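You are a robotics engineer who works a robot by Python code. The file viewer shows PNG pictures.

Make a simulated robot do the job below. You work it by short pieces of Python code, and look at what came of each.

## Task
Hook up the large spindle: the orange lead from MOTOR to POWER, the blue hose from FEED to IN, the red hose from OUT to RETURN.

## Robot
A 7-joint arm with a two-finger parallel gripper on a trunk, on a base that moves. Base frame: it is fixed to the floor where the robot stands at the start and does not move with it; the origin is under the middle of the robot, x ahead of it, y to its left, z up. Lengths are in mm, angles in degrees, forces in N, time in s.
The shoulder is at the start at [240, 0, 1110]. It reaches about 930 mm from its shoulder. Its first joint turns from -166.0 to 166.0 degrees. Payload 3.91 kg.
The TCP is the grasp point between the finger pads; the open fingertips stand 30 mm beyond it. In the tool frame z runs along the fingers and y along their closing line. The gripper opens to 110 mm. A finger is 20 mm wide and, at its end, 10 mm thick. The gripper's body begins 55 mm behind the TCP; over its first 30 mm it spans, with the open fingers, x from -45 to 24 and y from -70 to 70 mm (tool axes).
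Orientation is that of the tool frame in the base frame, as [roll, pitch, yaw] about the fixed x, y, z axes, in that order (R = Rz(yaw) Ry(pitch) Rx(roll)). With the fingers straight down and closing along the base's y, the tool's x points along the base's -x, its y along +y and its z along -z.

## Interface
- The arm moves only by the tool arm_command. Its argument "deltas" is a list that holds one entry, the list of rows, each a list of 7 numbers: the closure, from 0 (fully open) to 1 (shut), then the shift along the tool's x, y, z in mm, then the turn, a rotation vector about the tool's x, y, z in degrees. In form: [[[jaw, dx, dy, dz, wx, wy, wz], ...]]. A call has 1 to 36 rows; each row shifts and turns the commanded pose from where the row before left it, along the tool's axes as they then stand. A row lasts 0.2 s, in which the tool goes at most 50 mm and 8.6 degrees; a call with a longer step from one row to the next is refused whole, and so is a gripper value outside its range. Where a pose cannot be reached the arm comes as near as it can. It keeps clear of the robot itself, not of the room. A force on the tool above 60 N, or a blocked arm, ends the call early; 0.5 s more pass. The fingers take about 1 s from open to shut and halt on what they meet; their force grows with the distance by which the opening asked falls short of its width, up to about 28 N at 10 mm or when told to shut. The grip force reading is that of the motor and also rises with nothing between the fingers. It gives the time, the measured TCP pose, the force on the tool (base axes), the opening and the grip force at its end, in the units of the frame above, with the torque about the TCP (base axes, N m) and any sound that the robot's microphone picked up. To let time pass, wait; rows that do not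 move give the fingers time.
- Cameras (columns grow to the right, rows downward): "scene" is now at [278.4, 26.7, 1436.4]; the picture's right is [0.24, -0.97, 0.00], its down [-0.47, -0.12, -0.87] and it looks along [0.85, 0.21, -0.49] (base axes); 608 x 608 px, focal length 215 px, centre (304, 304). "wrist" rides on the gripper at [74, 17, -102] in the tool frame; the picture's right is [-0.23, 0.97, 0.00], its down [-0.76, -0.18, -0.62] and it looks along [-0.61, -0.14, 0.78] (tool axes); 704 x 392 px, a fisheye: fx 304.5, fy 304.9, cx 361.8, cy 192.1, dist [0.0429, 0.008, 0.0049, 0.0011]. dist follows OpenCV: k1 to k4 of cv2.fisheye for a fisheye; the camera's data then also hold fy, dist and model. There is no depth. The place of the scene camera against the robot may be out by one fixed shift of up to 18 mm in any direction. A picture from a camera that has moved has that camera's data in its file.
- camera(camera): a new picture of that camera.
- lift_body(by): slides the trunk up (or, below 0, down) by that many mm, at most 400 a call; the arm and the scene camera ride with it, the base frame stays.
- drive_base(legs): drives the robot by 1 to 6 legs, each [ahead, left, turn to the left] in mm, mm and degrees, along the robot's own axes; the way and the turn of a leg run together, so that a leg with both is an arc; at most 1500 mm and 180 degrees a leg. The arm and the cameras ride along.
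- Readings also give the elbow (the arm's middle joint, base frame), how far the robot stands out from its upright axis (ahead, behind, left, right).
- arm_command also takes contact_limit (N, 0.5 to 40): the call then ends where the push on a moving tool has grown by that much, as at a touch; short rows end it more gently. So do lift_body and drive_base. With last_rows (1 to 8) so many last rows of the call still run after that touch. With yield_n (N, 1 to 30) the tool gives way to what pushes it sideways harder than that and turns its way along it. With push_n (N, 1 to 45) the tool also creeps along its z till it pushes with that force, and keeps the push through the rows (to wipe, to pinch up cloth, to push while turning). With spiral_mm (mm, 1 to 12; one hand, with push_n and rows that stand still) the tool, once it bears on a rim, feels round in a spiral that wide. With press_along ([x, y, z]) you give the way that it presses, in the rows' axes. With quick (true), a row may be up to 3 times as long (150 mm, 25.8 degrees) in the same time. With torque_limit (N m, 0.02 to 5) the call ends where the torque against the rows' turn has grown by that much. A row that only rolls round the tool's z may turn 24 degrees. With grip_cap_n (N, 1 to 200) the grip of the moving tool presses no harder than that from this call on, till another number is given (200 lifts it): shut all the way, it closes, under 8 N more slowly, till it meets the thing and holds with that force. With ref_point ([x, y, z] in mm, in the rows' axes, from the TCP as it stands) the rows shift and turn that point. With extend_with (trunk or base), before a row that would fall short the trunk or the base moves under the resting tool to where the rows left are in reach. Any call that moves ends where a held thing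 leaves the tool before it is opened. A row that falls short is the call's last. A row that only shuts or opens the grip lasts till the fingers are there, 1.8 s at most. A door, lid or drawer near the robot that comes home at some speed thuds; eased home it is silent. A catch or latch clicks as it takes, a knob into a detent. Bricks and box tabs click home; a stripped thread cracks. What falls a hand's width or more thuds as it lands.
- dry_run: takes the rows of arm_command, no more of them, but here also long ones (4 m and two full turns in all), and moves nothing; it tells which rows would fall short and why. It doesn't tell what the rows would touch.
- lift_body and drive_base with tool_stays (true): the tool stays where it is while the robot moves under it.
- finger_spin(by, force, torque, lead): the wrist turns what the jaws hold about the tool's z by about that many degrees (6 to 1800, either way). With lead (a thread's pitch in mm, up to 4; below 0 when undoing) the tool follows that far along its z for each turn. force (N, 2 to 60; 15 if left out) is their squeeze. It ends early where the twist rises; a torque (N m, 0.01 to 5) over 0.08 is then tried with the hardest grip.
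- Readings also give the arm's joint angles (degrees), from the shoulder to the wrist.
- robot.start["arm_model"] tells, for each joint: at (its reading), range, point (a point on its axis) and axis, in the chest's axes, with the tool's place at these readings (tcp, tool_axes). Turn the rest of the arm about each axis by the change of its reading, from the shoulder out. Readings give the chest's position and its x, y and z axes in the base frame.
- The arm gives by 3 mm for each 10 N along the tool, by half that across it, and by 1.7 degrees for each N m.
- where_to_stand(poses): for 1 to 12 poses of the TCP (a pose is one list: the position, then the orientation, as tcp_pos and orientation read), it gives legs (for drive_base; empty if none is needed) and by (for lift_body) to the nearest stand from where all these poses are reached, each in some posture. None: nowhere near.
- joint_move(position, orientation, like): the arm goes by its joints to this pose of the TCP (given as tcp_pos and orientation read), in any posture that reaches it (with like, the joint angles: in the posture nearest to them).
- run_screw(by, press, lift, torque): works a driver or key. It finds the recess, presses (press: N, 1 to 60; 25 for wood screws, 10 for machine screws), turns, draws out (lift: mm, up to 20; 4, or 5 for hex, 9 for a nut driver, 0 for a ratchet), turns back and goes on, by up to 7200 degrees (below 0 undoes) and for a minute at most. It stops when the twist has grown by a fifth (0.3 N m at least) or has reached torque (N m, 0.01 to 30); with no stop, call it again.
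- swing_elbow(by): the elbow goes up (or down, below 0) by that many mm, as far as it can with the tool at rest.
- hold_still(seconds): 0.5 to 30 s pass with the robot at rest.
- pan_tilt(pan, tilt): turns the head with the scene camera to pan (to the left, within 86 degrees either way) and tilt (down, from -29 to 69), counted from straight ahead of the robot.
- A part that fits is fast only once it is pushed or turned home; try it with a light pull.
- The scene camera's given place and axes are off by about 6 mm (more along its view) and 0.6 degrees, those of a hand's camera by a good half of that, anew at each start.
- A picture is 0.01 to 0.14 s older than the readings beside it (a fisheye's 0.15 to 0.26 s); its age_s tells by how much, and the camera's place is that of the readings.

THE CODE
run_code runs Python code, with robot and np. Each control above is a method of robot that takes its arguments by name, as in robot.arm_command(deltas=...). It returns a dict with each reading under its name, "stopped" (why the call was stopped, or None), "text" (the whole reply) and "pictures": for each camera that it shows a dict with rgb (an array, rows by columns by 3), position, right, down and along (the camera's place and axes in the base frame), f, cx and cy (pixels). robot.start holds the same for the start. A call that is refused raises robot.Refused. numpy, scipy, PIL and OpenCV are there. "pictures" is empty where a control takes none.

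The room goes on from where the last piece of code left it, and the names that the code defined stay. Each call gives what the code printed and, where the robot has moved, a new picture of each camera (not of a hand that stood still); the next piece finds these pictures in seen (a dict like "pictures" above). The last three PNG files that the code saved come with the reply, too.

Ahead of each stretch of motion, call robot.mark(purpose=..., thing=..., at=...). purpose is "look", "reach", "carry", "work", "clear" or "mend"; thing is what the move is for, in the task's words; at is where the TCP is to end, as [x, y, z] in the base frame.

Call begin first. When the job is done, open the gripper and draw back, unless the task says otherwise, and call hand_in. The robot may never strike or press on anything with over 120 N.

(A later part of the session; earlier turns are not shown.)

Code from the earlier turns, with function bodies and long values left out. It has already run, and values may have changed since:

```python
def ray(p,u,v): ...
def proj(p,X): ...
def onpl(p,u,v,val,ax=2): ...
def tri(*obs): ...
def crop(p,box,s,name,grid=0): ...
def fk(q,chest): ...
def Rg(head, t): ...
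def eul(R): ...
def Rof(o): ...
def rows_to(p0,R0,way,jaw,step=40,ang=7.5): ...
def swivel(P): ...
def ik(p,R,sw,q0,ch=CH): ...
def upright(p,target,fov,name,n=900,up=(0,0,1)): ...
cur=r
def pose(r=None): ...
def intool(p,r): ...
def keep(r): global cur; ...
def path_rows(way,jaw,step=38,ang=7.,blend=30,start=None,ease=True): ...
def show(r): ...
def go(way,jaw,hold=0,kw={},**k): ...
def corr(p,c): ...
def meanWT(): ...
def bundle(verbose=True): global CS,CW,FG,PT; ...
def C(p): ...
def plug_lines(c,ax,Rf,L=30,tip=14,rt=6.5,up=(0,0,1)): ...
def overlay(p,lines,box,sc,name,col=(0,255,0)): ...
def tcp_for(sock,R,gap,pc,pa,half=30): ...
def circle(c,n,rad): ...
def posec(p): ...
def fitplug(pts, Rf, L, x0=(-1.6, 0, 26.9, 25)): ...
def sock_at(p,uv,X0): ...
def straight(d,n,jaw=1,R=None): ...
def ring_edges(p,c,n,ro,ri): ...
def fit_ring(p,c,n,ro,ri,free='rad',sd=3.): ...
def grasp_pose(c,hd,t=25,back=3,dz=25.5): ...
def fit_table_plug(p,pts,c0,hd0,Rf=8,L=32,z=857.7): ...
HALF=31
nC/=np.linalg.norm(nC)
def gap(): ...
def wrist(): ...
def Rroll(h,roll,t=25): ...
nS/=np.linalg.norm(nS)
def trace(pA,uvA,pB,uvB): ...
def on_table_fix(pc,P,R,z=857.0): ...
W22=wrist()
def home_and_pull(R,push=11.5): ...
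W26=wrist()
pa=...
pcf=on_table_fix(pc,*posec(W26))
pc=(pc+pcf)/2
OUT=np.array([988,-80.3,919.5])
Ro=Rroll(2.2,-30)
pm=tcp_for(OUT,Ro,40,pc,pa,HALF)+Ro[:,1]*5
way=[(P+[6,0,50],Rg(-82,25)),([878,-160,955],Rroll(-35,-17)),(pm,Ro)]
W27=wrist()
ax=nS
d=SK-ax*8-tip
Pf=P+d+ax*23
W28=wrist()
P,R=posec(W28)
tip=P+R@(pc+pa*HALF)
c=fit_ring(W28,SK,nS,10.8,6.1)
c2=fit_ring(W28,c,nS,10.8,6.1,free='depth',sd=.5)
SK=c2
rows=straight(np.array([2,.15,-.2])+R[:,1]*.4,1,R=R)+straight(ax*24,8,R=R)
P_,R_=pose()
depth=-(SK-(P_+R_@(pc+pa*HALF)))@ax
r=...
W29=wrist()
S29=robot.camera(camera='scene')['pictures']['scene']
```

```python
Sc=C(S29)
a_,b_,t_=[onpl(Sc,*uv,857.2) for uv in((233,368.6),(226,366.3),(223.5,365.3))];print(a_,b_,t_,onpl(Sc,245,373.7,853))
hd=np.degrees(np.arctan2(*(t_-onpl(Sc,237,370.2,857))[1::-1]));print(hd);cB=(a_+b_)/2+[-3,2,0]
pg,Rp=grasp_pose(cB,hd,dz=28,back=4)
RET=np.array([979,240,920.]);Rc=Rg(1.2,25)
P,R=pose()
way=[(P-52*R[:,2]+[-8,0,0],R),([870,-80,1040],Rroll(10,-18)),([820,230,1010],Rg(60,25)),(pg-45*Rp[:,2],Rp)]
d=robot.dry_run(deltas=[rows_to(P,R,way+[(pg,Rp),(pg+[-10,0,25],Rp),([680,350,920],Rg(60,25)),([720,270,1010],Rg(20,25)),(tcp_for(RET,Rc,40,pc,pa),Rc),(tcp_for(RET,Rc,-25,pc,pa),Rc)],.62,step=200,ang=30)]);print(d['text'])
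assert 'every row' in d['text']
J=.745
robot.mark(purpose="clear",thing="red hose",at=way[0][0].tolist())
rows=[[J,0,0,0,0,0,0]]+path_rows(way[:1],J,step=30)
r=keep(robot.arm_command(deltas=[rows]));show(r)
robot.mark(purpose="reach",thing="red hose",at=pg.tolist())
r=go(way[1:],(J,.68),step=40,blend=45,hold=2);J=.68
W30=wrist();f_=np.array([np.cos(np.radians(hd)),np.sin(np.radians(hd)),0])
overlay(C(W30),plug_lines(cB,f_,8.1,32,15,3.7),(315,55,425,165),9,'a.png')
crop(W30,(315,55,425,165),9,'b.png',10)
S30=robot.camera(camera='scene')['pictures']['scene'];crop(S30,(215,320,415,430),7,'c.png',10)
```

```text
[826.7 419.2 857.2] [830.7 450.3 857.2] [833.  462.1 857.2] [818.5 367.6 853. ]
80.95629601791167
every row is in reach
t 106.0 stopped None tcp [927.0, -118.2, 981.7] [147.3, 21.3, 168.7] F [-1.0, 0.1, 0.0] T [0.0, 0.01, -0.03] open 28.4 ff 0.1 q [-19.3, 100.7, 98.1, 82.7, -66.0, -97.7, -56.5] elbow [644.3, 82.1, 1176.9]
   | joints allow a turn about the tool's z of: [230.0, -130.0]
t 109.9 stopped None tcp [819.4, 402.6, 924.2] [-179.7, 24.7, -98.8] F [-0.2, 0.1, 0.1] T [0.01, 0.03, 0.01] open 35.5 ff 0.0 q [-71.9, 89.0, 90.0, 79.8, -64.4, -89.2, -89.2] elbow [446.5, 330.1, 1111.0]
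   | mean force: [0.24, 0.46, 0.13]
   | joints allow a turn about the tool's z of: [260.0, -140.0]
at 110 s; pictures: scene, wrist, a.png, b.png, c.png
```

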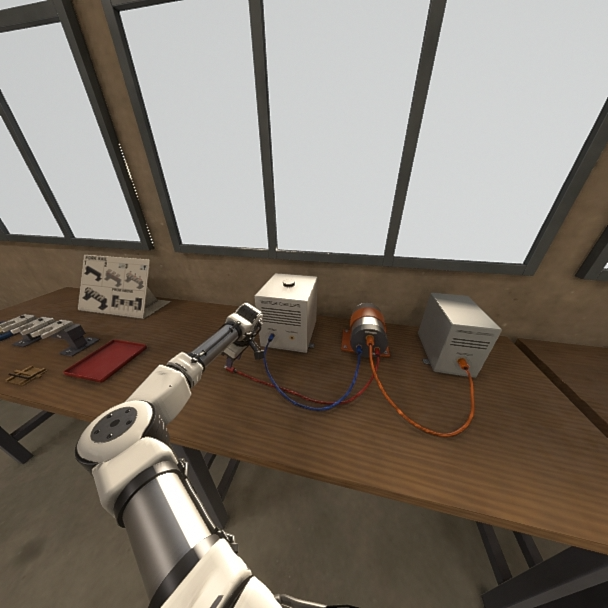

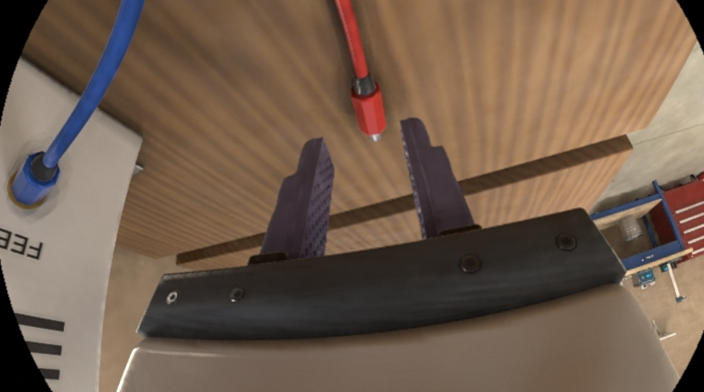

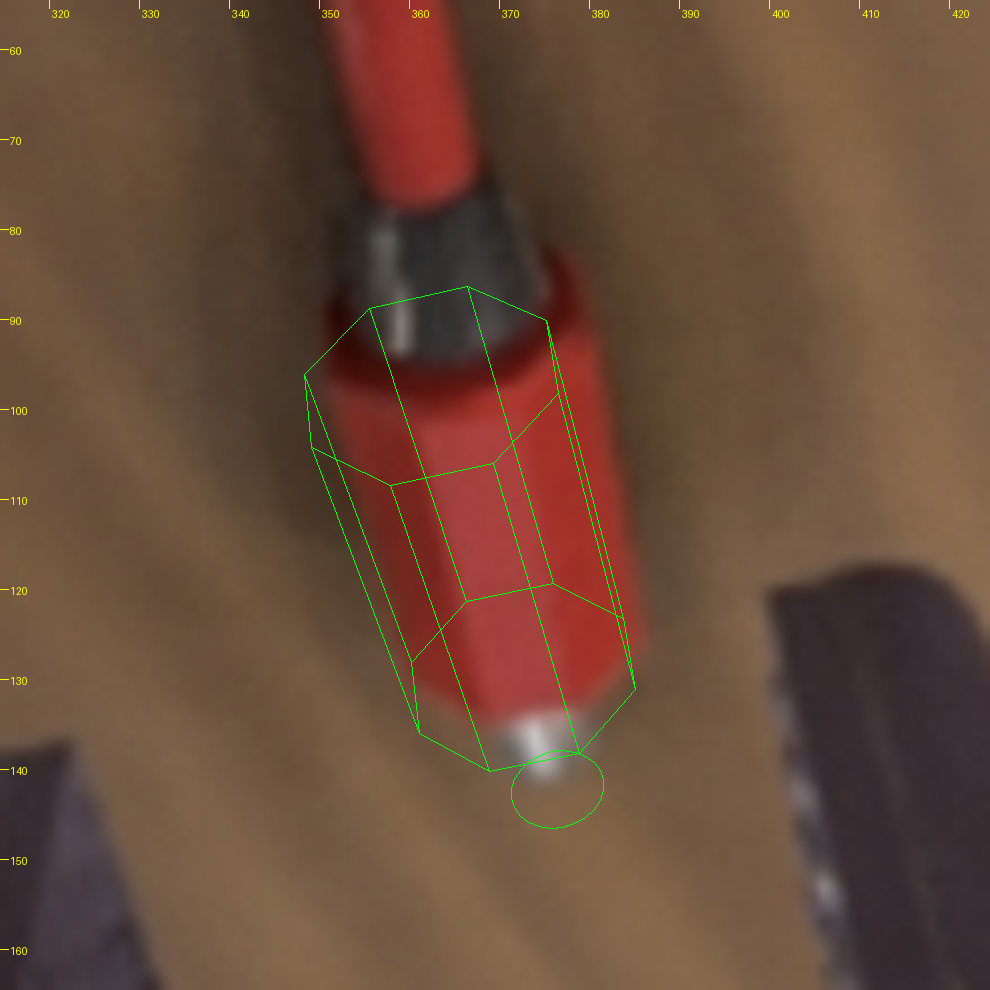

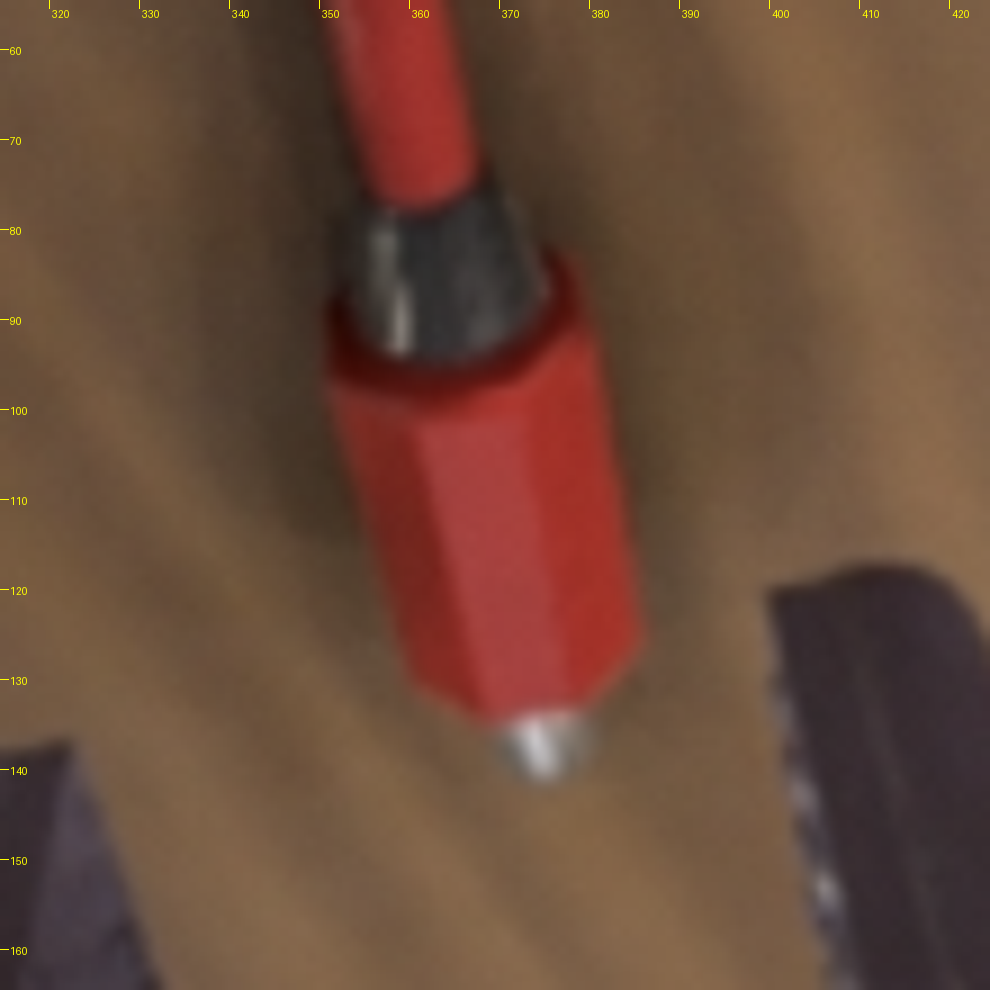

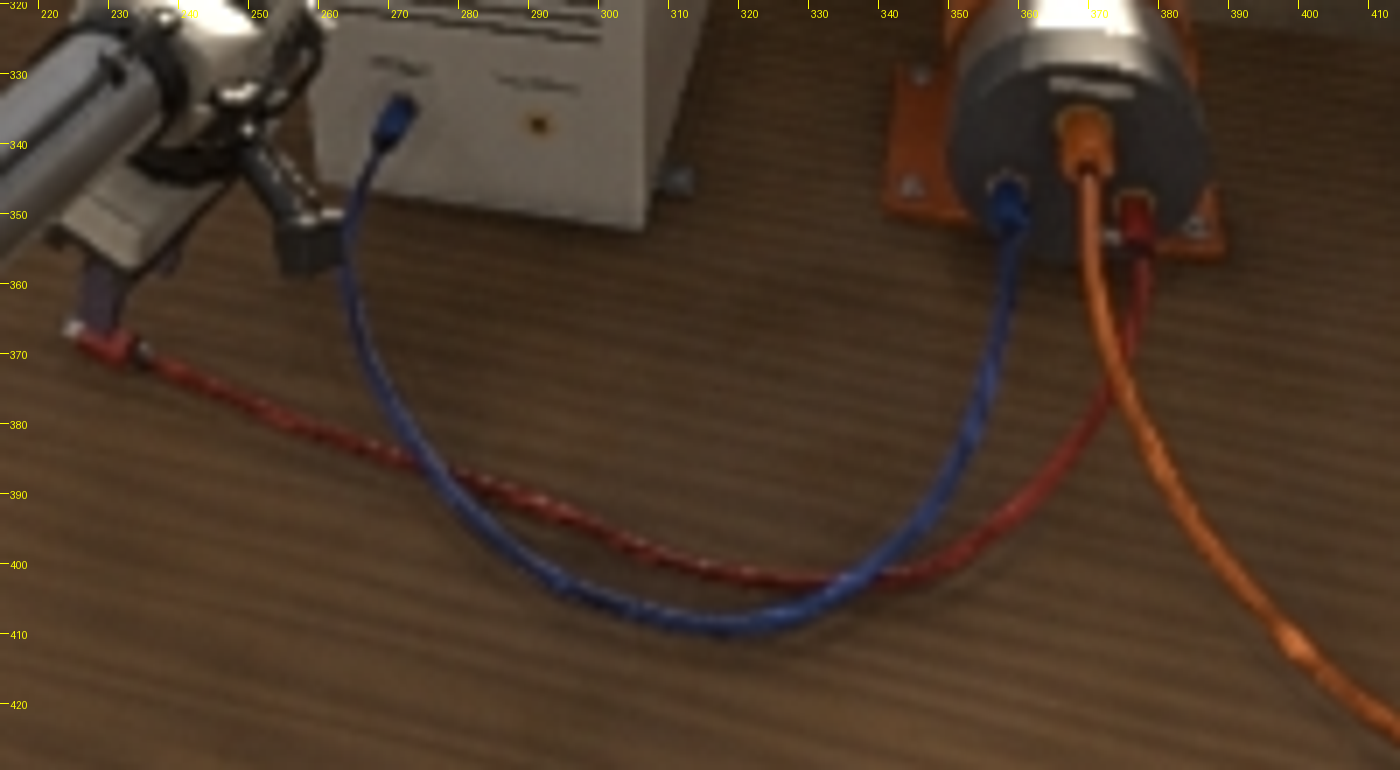

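```python
cB,hd=fit_table_plug(W30,[(-1,112.5,360.7,100.5),(-1,67.5,372,98.3),(-1,202.5,350.7,88.5),(-1,157.5,351,96.5),(-1,-22.5,378.5,83.5),(-1,22.5,380,91),(1,112.5,368.5,135),(1,67.5,378.7,133),(1,157.5,360.3,130),(1,22.5,386,126)],cB,hd,z=857.2)
pg,Rp=grasp_pose(cB,hd,dz=27.5,back=4.5);print(pg)
robot.mark(purpose="reach",thing="red hose",at=pg.tolist())
P,R=posec(W30)
r=go([(pg,Rp)],J,step=22,start=(P,R))
assert r['stopped'] is None and abs(r['wrist_force'][2])<6
r=keep(robot.arm_command(deltas=[[[1,0,0,0,0,0,0]]]));show(r)
W31=wrist()
crop(W31,(325,100,405,200),11,'b.png',10)
print([onpl(C(S30),*uv,855)[:2] for uv in((275,385),(295,403),(316,409),(337,402),(350,400),(320,402))])
```

```text
[823.  431.5  77.7   8.1  31.9] [-0.3  0.3  0.4  0.4 -0.2 -0.4  0.3 -0.2 -0.2 -0.4 -0.2  0.2  0.1 -0.2
  0.3  0.   0.3  0.2 -0.6  0.   0.2 -0.1]
[819.5 415.8 882.1]
t 111.2 stopped None tcp [813.8, 416.4, 881.7] [180.0, 25.2, -101.9] F [-0.3, 0.5, 0.4] T [0.02, 0.0, 0.01] open 35.5 ff 0.0 q [-73.4, 87.1, 93.3, 79.3, -62.6, -84.0, -86.3] elbow [432.3, 333.8, 1090.6]
   | joints allow a turn about the tool's z of: [260.0, -140.0]
t 111.9 stopped None tcp [813.4, 416.4, 881.5] [180.0, 25.2, -101.9] F [-1.1, -0.7, 2.1] T [-0.02, -0.01, -0.03] open 15.6 ff 27.8 q [-73.4, 87.0, 93.3, 79.3, -62.5, -84.0, -86.3] elbow [432.3, 333.8, 1090.6]
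   | mean force: [-0.44, -0.28, 1.46]
   | joints allow a turn about the tool's z of: [260.0, -140.0]
[array([798.4, 246.5]), array([748.9, 162. ]), array([744.5,  95. ]), array([783.4,  36.3]), array([800.2,  -2.4]), array([770.8,  87.5])]
at 112 s; pictures: scene, wrist, b.png
```

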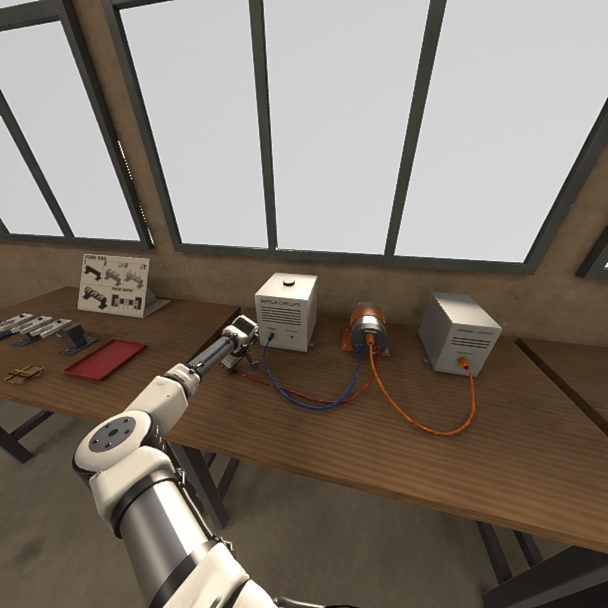

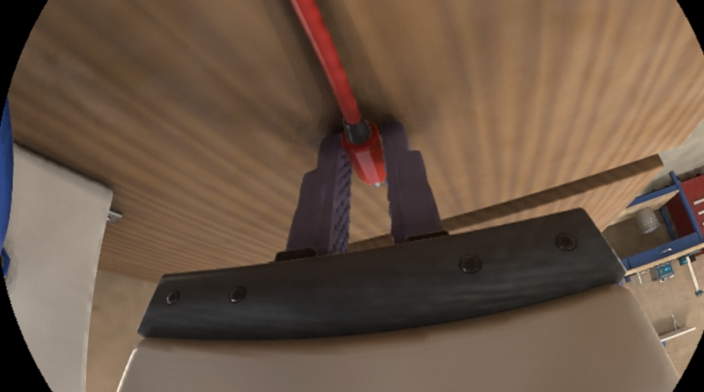

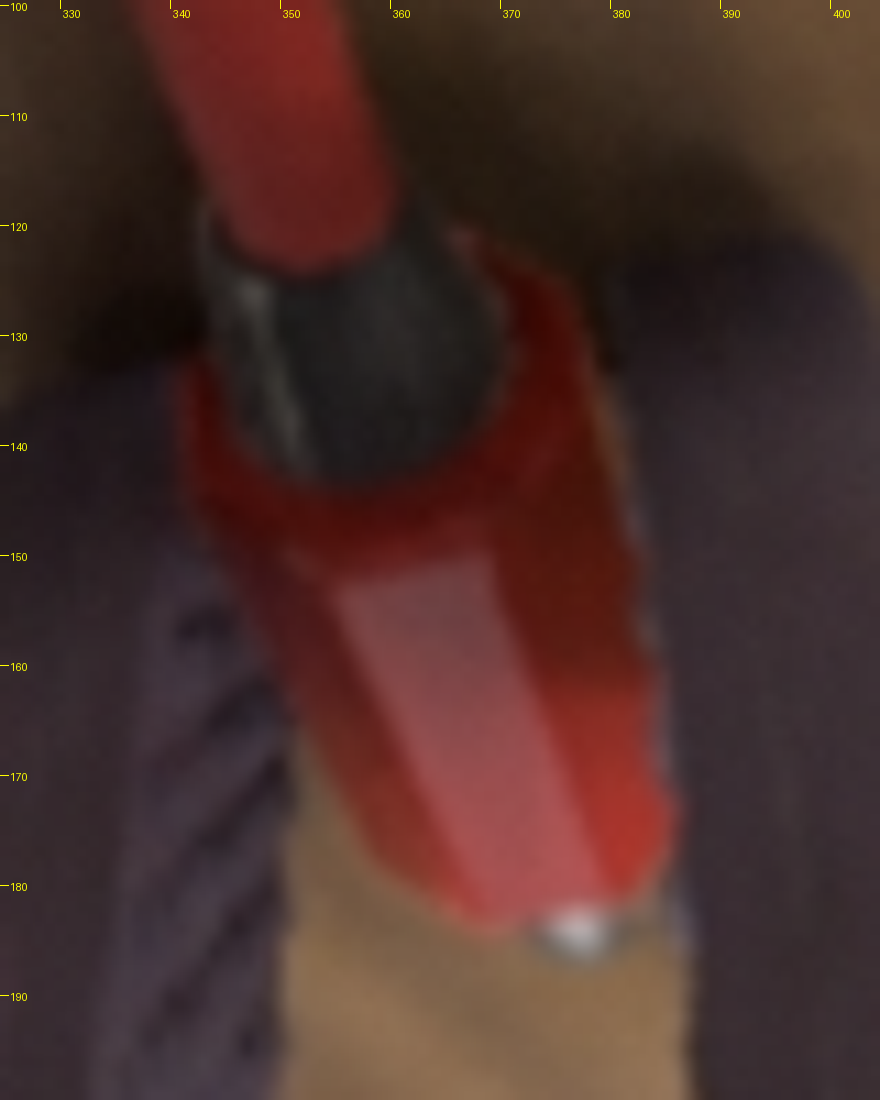

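```python
print(cur['text'])
print(posec(W30)[0],posec(W31)[0],fk(np.array(cur['joint angles']),np.array(cur['chest position']))[0])
pc,pa=fitplug([(-1,112.5,353.3,151),(-1,67.5,369,147.7),(-1,202.5,340.7,132.5),(-1,157.5,342,145),(-1,-22.5,376.3,125),(-1,22.5,378.5,137),(1,112.5,368,184.3),(1,67.5,380.5,181.7),(1,157.5,358,178)],8.15,32,x0=(-3,0,28,25))
pcf=on_table_fix(pc,*posec(W31));print(pcf);pc=(pc+pcf)/2
P,R=pose();pm=tcp_for(RET,Rc,40,pc,pa,HALF)+Rc[:,1]*6;print(pm)
way=[(P+[-12,-4,22],Rg(75,25)),([720,365,915],Rg(48,25)),([680,295,950],Rg(18,25)),([760,255,1000],Rg(3,25)),([840,245,975],Rc),(pm,Rc)]
rows=path_rows(way,1,step=34,ang=6.5,blend=40);d=robot.dry_run(deltas=[rows]);print(d['text'],len(rows))
for w in way:
    q,e=ik(np.array(w[0],float),w[1],90,np.array(cur['joint angles']),np.array(cur['chest position']));print(q,round(e,1),fk(q,np.array(cur['chest position']))[2][3])
```

```text
clock: 111.9
tcp_pos: [813.4, 416.4, 881.5]
orientation: [180.0, 25.2, -101.9]
wrist_force: [-1.1, -0.7, 2.1]
mean force: [-0.44, -0.28, 1.46]
wrist_torque: [-0.02, -0.01, -0.03]
opening: 15.6
finger_force: 27.8
joint angles: [-73.4, 87.0, 93.3, 79.3, -62.5, -84.0, -86.3]
elbow: [432.3, 333.8, 1090.6]
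joints allow a turn about the tool's z of: [260.0, -140.0]
trunk travel left (down, up): [-629.0, 54.0]
robot x, y, heading: [59.4, 3.4, -0.0]
stands out: [809.0, 340.0, 441.0, 340.0]
chest position: [198.5, 0.1, 1112.5]
chest axes: [[1.0, 0.0002, 0.0002], [-0.0002, 1.0, 0.0001], [-0.0002, -0.0001, 1.0]]
head pan, tilt: [13.9, 29.1]
[821.3 401.6 923.8] [815.9 418.1 881.1] [814.  416.8 880.9]
plug [-3.2  0.4 27.2 24.8] res [ 0.4 -0.1  0.1  0.3 -0.6  0.4  0.5  0.2  0.  -0.6 -0.2 -0.  -0.6 -0.1
  0.1 -0.2  0.3  0.   0.5 -0.1 -0.1 -0.6]
[-4.   0.2 28.5]
[892.9 243.9 943.5]
every row is in reach 19
[-76.4  88.3  91.5  83.9 -63.6 -85.3 -84. ] 0.0 [ 417.7  341.4 1100.9]
[-94.5  89.2  91.2 109.8 -66.1 -78.3 -65.8] 0.0 [ 305.6  361.7 1106.7]
[-103.7   91.6   87.1  123.6  -77.1  -72.   -40.3] 0.0 [ 247.5  358.  1124.2]
[-90.5  95.1  82.3 112.9 -86.5 -72.7 -27.3] 0.0 [ 330.3  358.5 1149.2]
[-78.1  93.4  85.9  99.7 -84.  -70.5 -24.5] 0.0 [ 407.   344.3 1136.7]
[-70.   91.2  88.8  89.1 -82.1 -67.8 -21.9] 0.0 [ 454.6  326.3 1120.9]
at 112 s; pictures: scene, wrist
```

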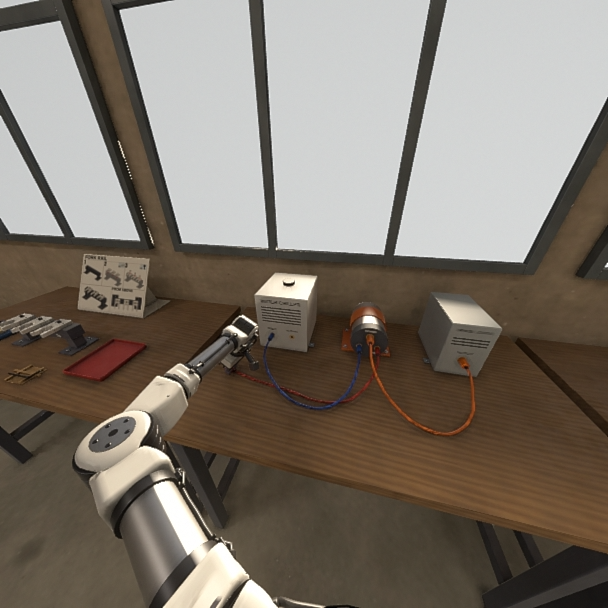

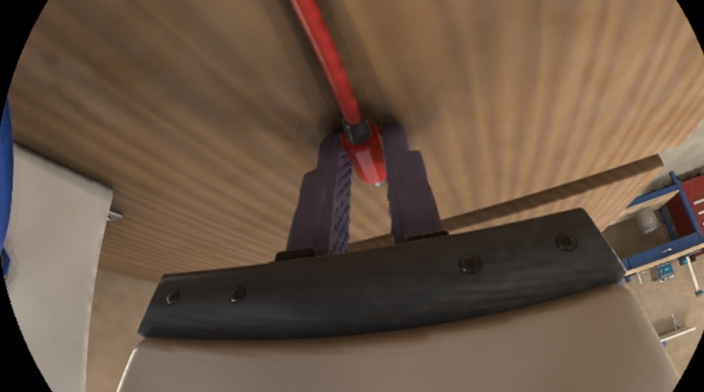

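```python
robot.mark(purpose="carry",thing="red hose",at=tcp_for(RET,Rc,-15,pc,pa,HALF).tolist())
r=go(way,1,step=34,ang=6.5,blend=40,hold=2)
W32=wrist();P,R=posec(W32)
overlay(C(W32),plug_lines(P+R@pc,R@pa,8.2,32,15,3.7,up=-R[:,2])+[circle(RET,nC,4.3),circle(RET,nC,10.8)],(325,105,405,235),9,'a.png')
crop(W32,(325,100,405,200),11,'b.png',10)
S32=robot.camera(camera='scene')['pictures']['scene'];crop(S32,(235,320,415,450),7,'c.png',10)
```

```text
t 116.3 stopped None tcp [895.8, 243.9, 942.6] [179.9, 24.8, -178.9] F [-0.2, 0.9, 0.3] T [0.0, -0.04, -0.03] open 15.6 ff 28.3 q [-69.6, 88.9, 87.0, 88.7, -79.9, -69.7, -21.5] elbow [458.3, 325.8, 1111.9]
   | mean force: [0.51, 0.25, -0.24]
   | joints allow a turn about the tool's z of: [190.0, -150.0]
at 116 s; pictures: scene, wrist, a.png, b.png, c.png
```

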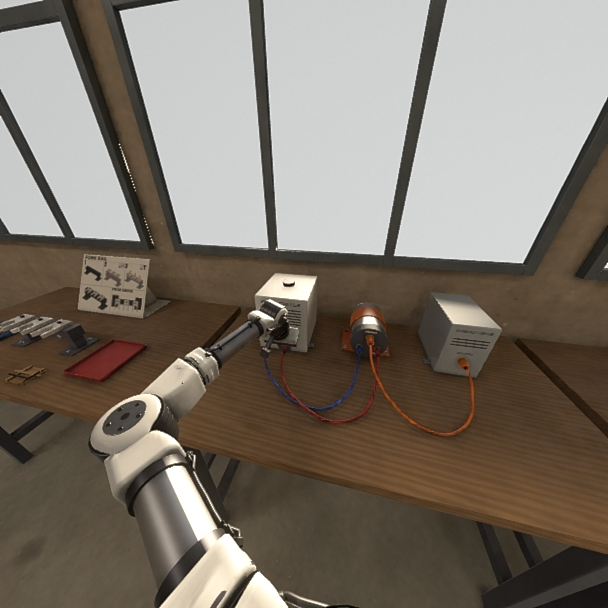

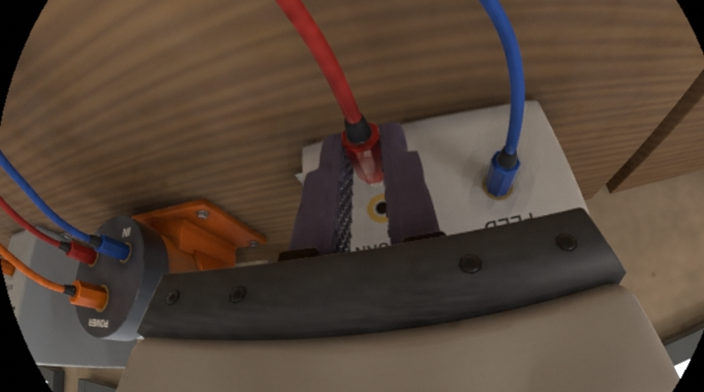

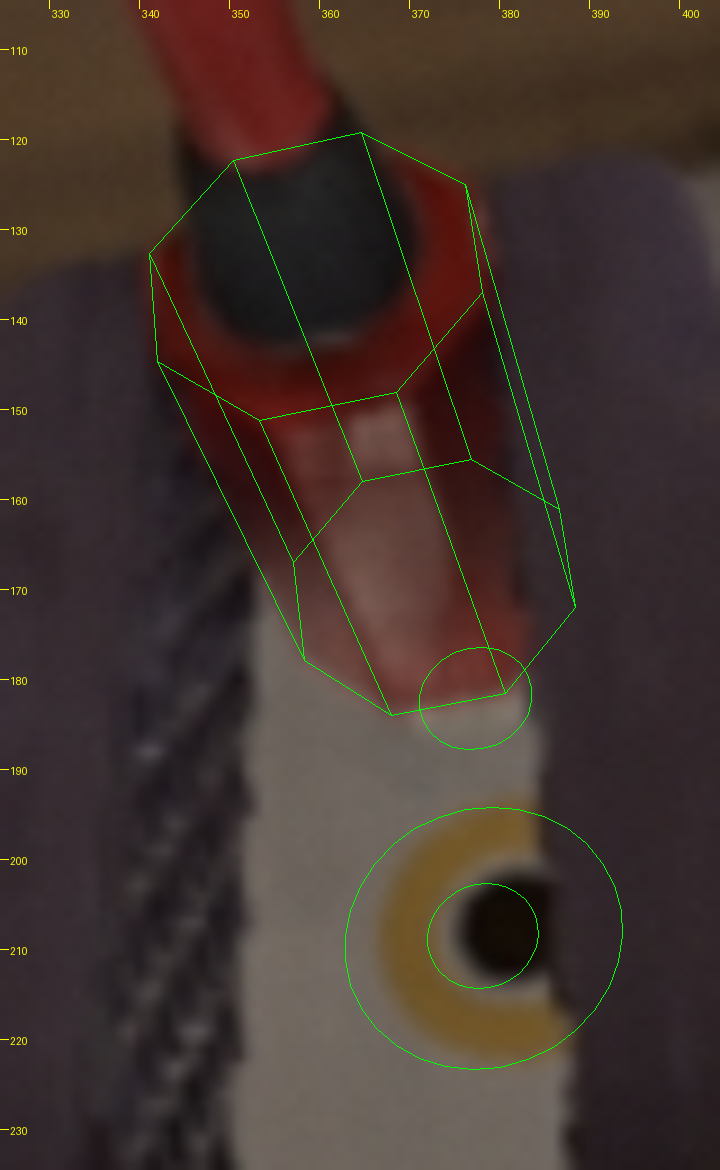

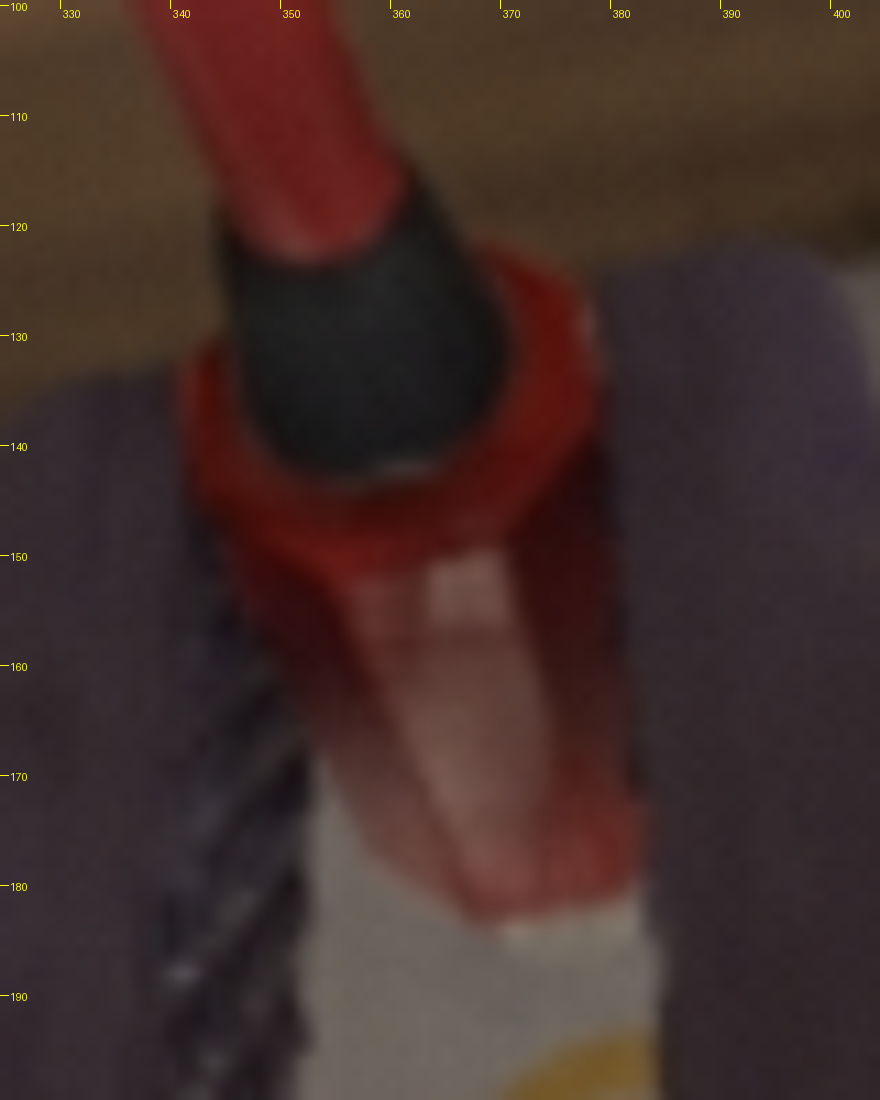

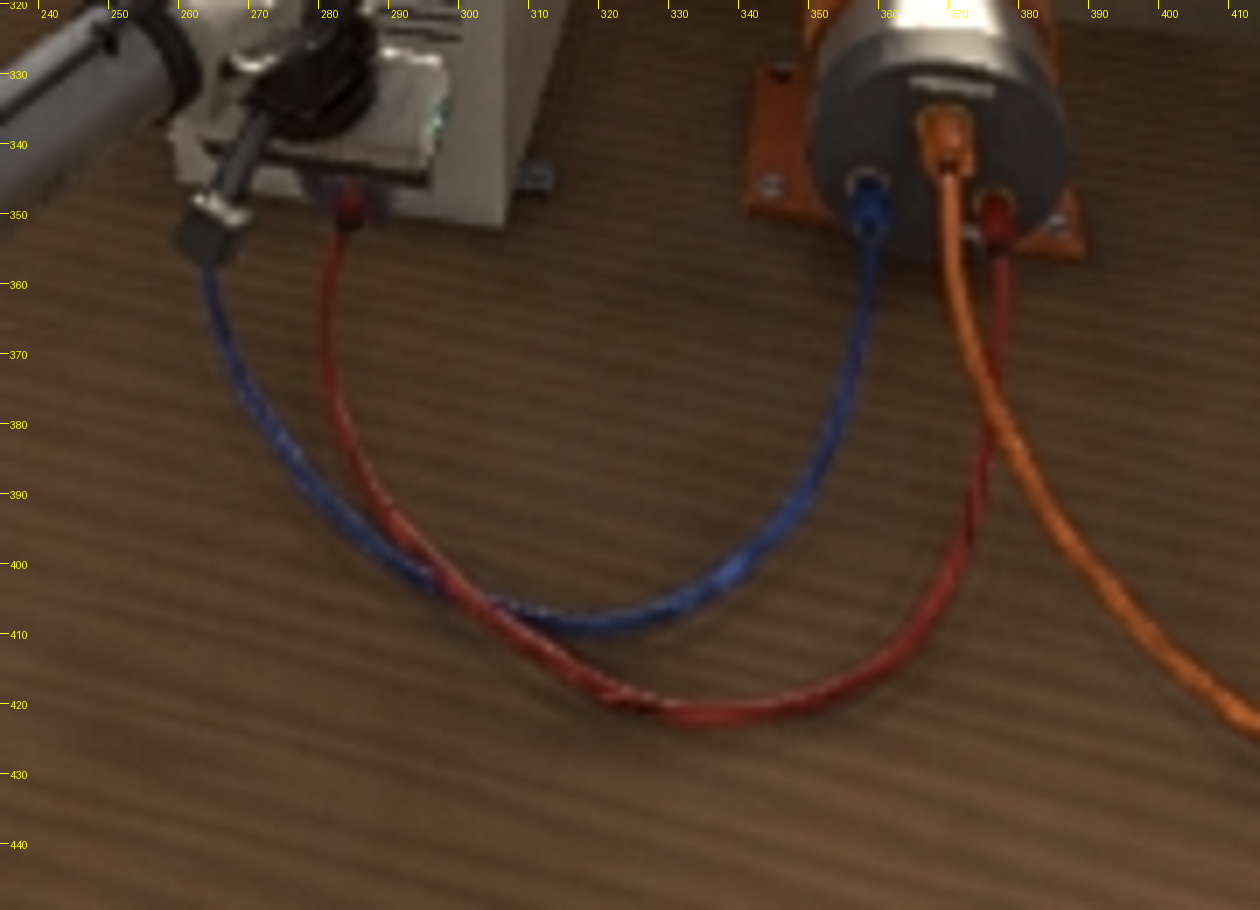

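```python
c=fit_ring(W32,RET,nC,10.8,6.1);c2=fit_ring(W32,c,nC,10.77,5.95,free='depth',sd=2)
SK=c2;ax=nC;tip=P+R@(pc+pa*HALF);d=SK-ax*10-tip;print(d,np.round(R@pa,3).tolist())
Pf=P+d+ax*24
robot.mark(purpose="work",thing="red hose into RETURN",at=Pf.tolist())
r=go([(P+d,R)],1,hold=2,step=20,start=(P,R));gap()
W33=wrist();P,R=posec(W33);tip=P+R@(pc+pa*HALF)
c=fit_ring(W33,SK,nC,10.8,6.1);print(c-tip)
c2=fit_ring(W33,c,nC,10.85,6.2,free='depth',sd=.5);print(c2-tip)
overlay(C(W33),[plug_lines(P+R@pc,R@pa,8.3,32,15,3.7)[2],circle(c2,nC,4.3),circle(c2,nC,10.8)],(345,160,405,220),16,'a.png')
```

```text
ring [978.9 242.7 919.9] radii [10.62, 6.14] n 70 med res 0.04 uv [381.9 207.6]
ring [981.  242.5 919. ] radii [10.76, 6.21] n 70 med res 0.05 uv [381.9 207.6]
[28.9 -2.9 -0.5] [1.0, 0.02, 0.002]
t 117.5 stopped None tcp [923.8, 241.7, 942.1] [179.9, 24.7, -178.9] F [0.0, 0.4, 0.4] T [0.01, -0.02, 0.0] open 15.6 ff 27.9 q [-64.9, 89.3, 87.0, 82.0, -80.7, -69.3, -19.4] elbow [485.5, 312.6, 1112.7]
   | mean force: [0.19, 0.19, -0.54]
   | joints allow a turn about the tool's z of: [190.0, -230.0]
tip to socket [11.4 -0.4  0.7]
ring [981.1 241.7 918.1] radii [10.95, 6.38] n 48 med res 0.05 uv [379.1 189.1]
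[11.  -0.5 -0.9]
ring [981.1 241.6 918.2] radii [10.84, 6.21] n 49 med res 0.07 uv [378.9 189.2]
[11.  -0.7 -0.8]
at 118 s; pictures: scene, wrist, a.png
```

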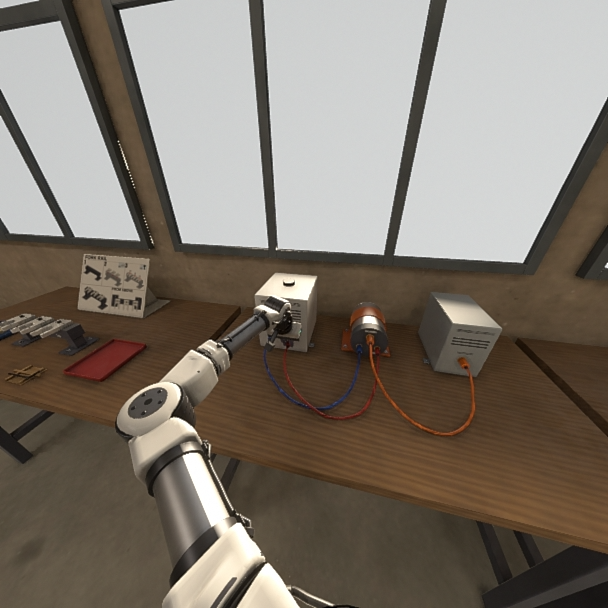

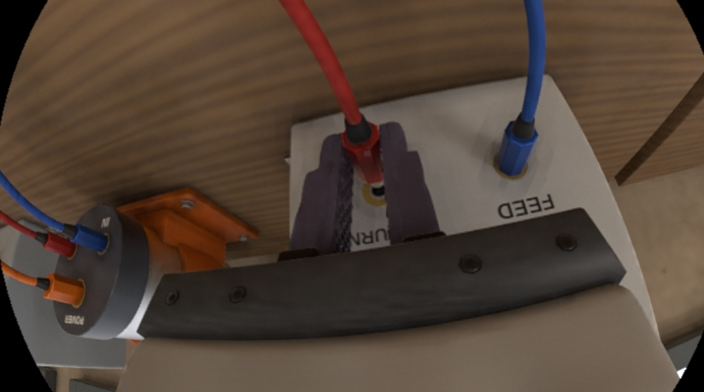

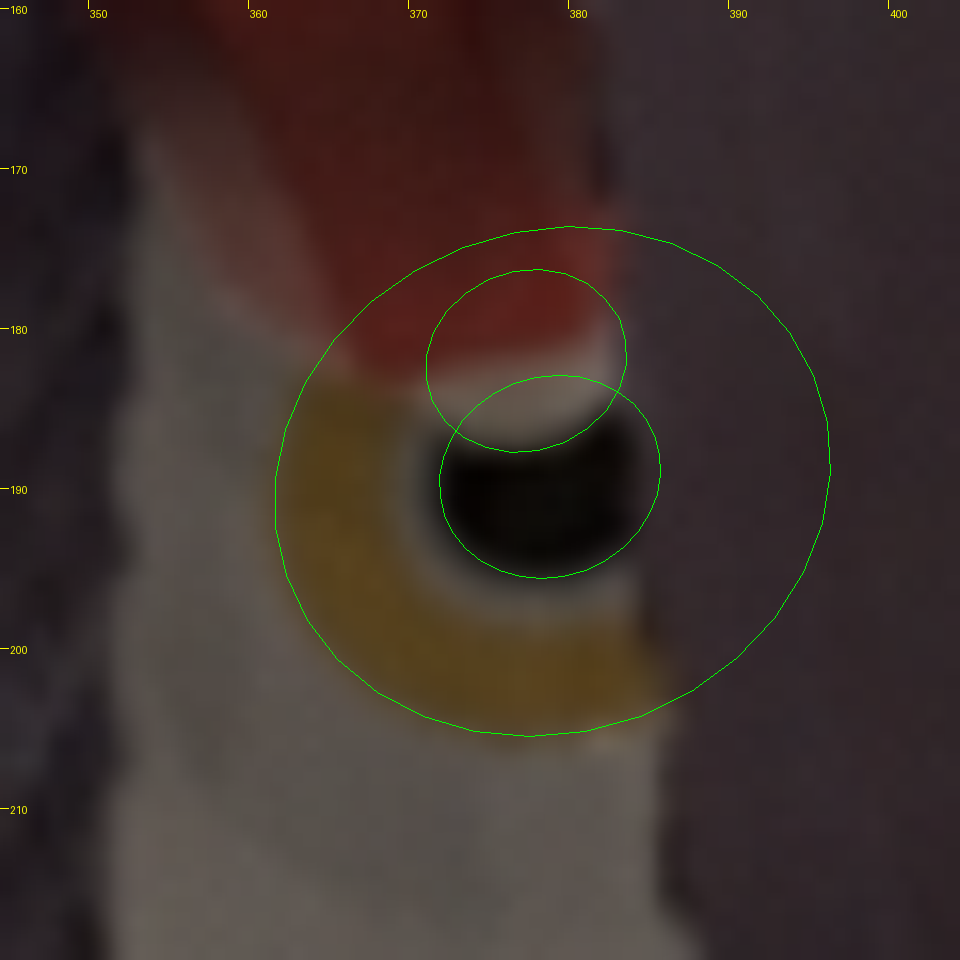

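```python
SK=c2+[-3,.25,1.2]
rows=straight([2,-.3,.4],1,R=R)+straight(ax*24,8,R=R)
r=keep(robot.arm_command(deltas=[rows],contact_limit=7));show(r);gap()
P_,R_=pose();depth=-(SK-(P_+R_@(pc+pa*HALF)))@ax
if depth>6.5: r=home_and_pull(R,12)
W34=wrist()
crop(W34,(320,70,560,240),5,'a.png',10)
crop(W34,(0,170,150,340),6,'b.png',10)
```

```text
t 119.7 stopped stopped in row 8: the force on the tool changed by as much as was asked; the commanded pose now lies on the row's line, as far along as the tool got tcp [940.8, 242.1, 941.8] [179.7, 25.1, -178.9] F [1.5, 0.7, 2.0] T [0.01, -0.13, 0.07] open 15.6 ff 28.1 q [-62.1, 89.6, 87.2, 77.8, -81.4, -68.7, -18.0] elbow [502.2, 302.1, 1113.9]
   | joints allow a turn about the tool's z of: [190.0, -160.0]
   | stopped in row 8: the force on the tool changed by as much as was asked; the commanded pose now lies on the row's line, as far along as the tool got
tip to socket [-8.8 -1.6  1.1]
t 121.0 stopped None tcp [947.8, 241.8, 943.2] [180.0, 24.5, -178.7] F [-12.6, -0.2, 0.9] T [0.02, 0.19, 0.04] open 15.6 ff 28.1 q [-60.7, 89.6, 87.0, 75.5, -81.8, -69.5, -17.1] elbow [506.9, 297.9, 1109.9]
   | joints allow a turn about the tool's z of: [190.0, -160.0]
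   | heard: snap
tip to socket [-15.5  -1.3   0.2]
t 122.5 stopped None tcp [947.5, 241.6, 942.8] [179.6, 25.1, -178.6] F [3.9, 3.4, 0.7] T [0.06, -0.09, 0.13] open 15.6 ff 27.8 q [-61.3, 89.5, 87.0, 76.6, -81.0, -69.0, -17.9] elbow [505.5, 297.7, 1112.3]
   | mean force: [3.15, 4.01, 0.65]
   | joints allow a turn about the tool's z of: [190.0, -160.0]
tip to socket [-15.5  -1.4   0.1]
at 122 s; pictures: scene, wrist, a.png, b.png
```

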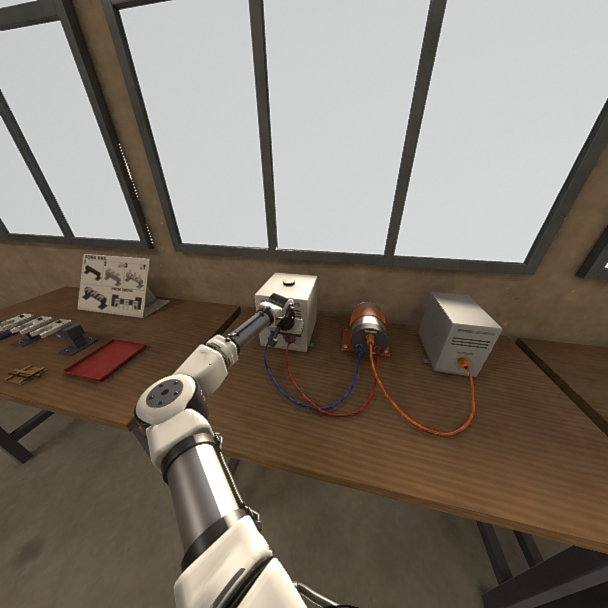

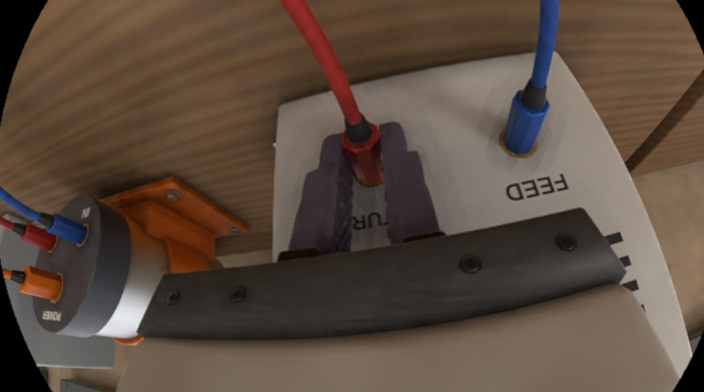

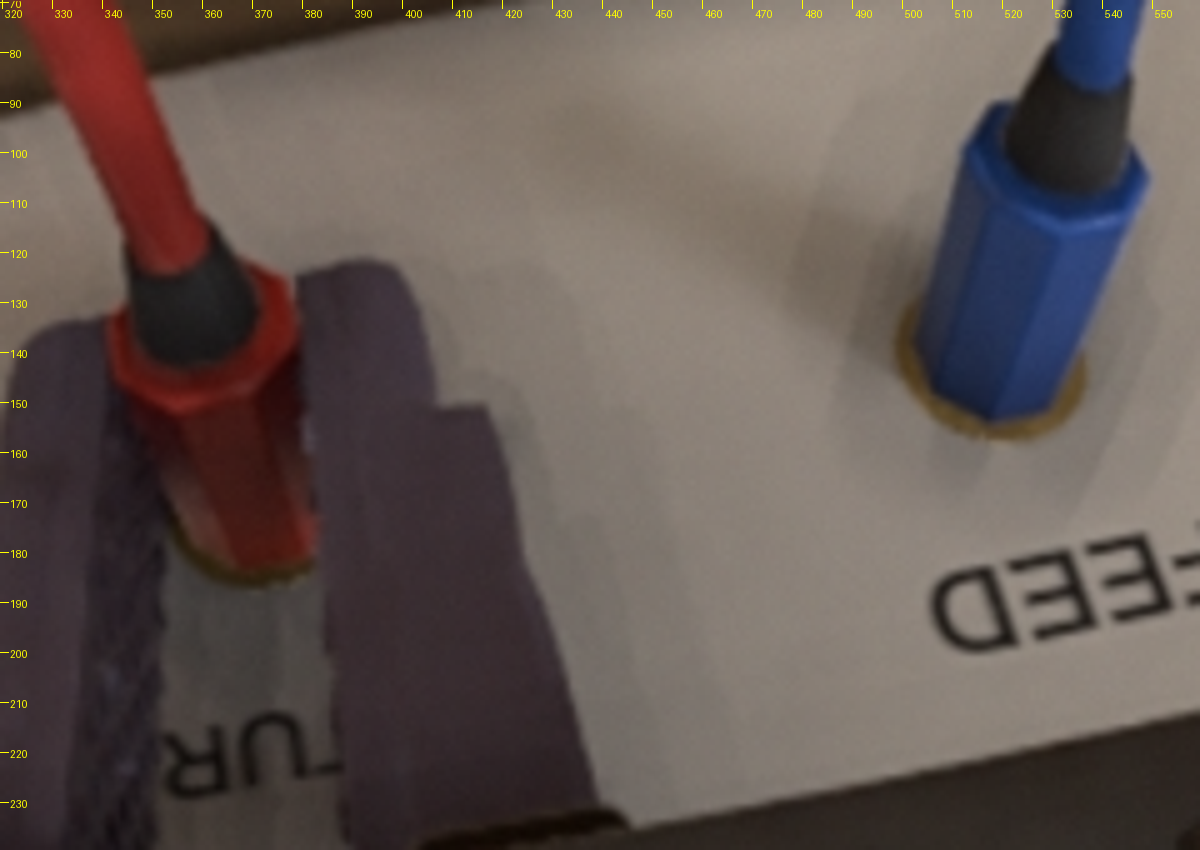

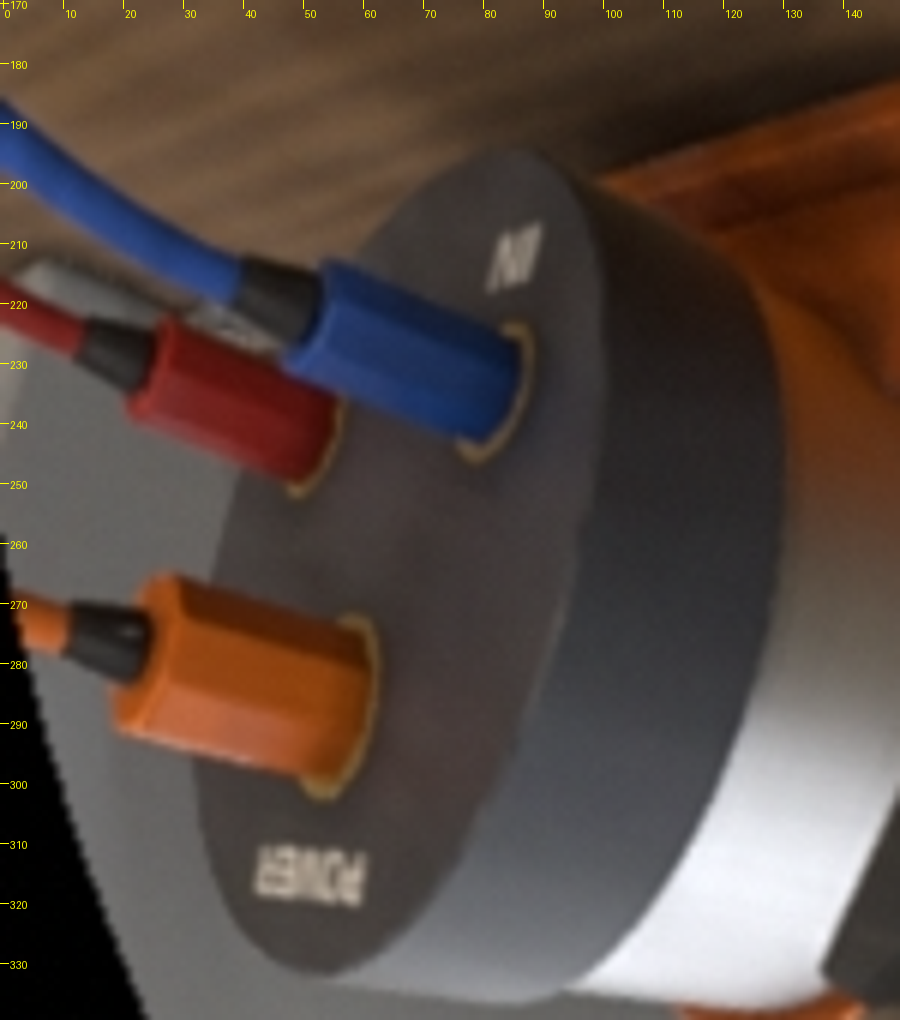

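```python
P,R=pose();end=np.array([790,240,1090.])
robot.mark(purpose="clear",thing="red hose",at=end.tolist())
rows=path_rows([(P-60*R[:,2]+[-5,0,0],R),(end,R)],.66,step=34,blend=25)
for i,row in enumerate(rows):
    if i>=4: row[0]=max(0.,.66-.22*(i-3))
rows=[[.66,0,0,0,0,0,0]]+rows+[[0,0,0,0,0,0,0]]*2
r=keep(robot.arm_command(deltas=[rows]));show(r)
Wf=wrist();Sf=robot.camera(camera='scene')['pictures']['scene']
crop(Sf,(240,265,520,450),5,'a.png')
upright(Wf,[970,270,920],40,'b.png')
crop(W22,(100,80,180,160),10,'c.png')
```

```text
t 125.8 stopped None tcp [787.4, 242.7, 1090.1] [179.9, 25.1, -178.9] F [-1.0, -0.2, -0.1] T [-0.02, 0.0, 0.01] open 109.9 ff 0.0 q [-84.1, 99.1, 72.7, 104.7, -93.1, -81.3, -24.3] elbow [368.5, 349.0, 1179.7]
   | mean force: [-0.12, -0.08, -0.21]
   | joints allow a turn about the tool's z of: [190.0, -150.0]
at 126 s; pictures: scene, wrist, a.png, b.png, c.png
```

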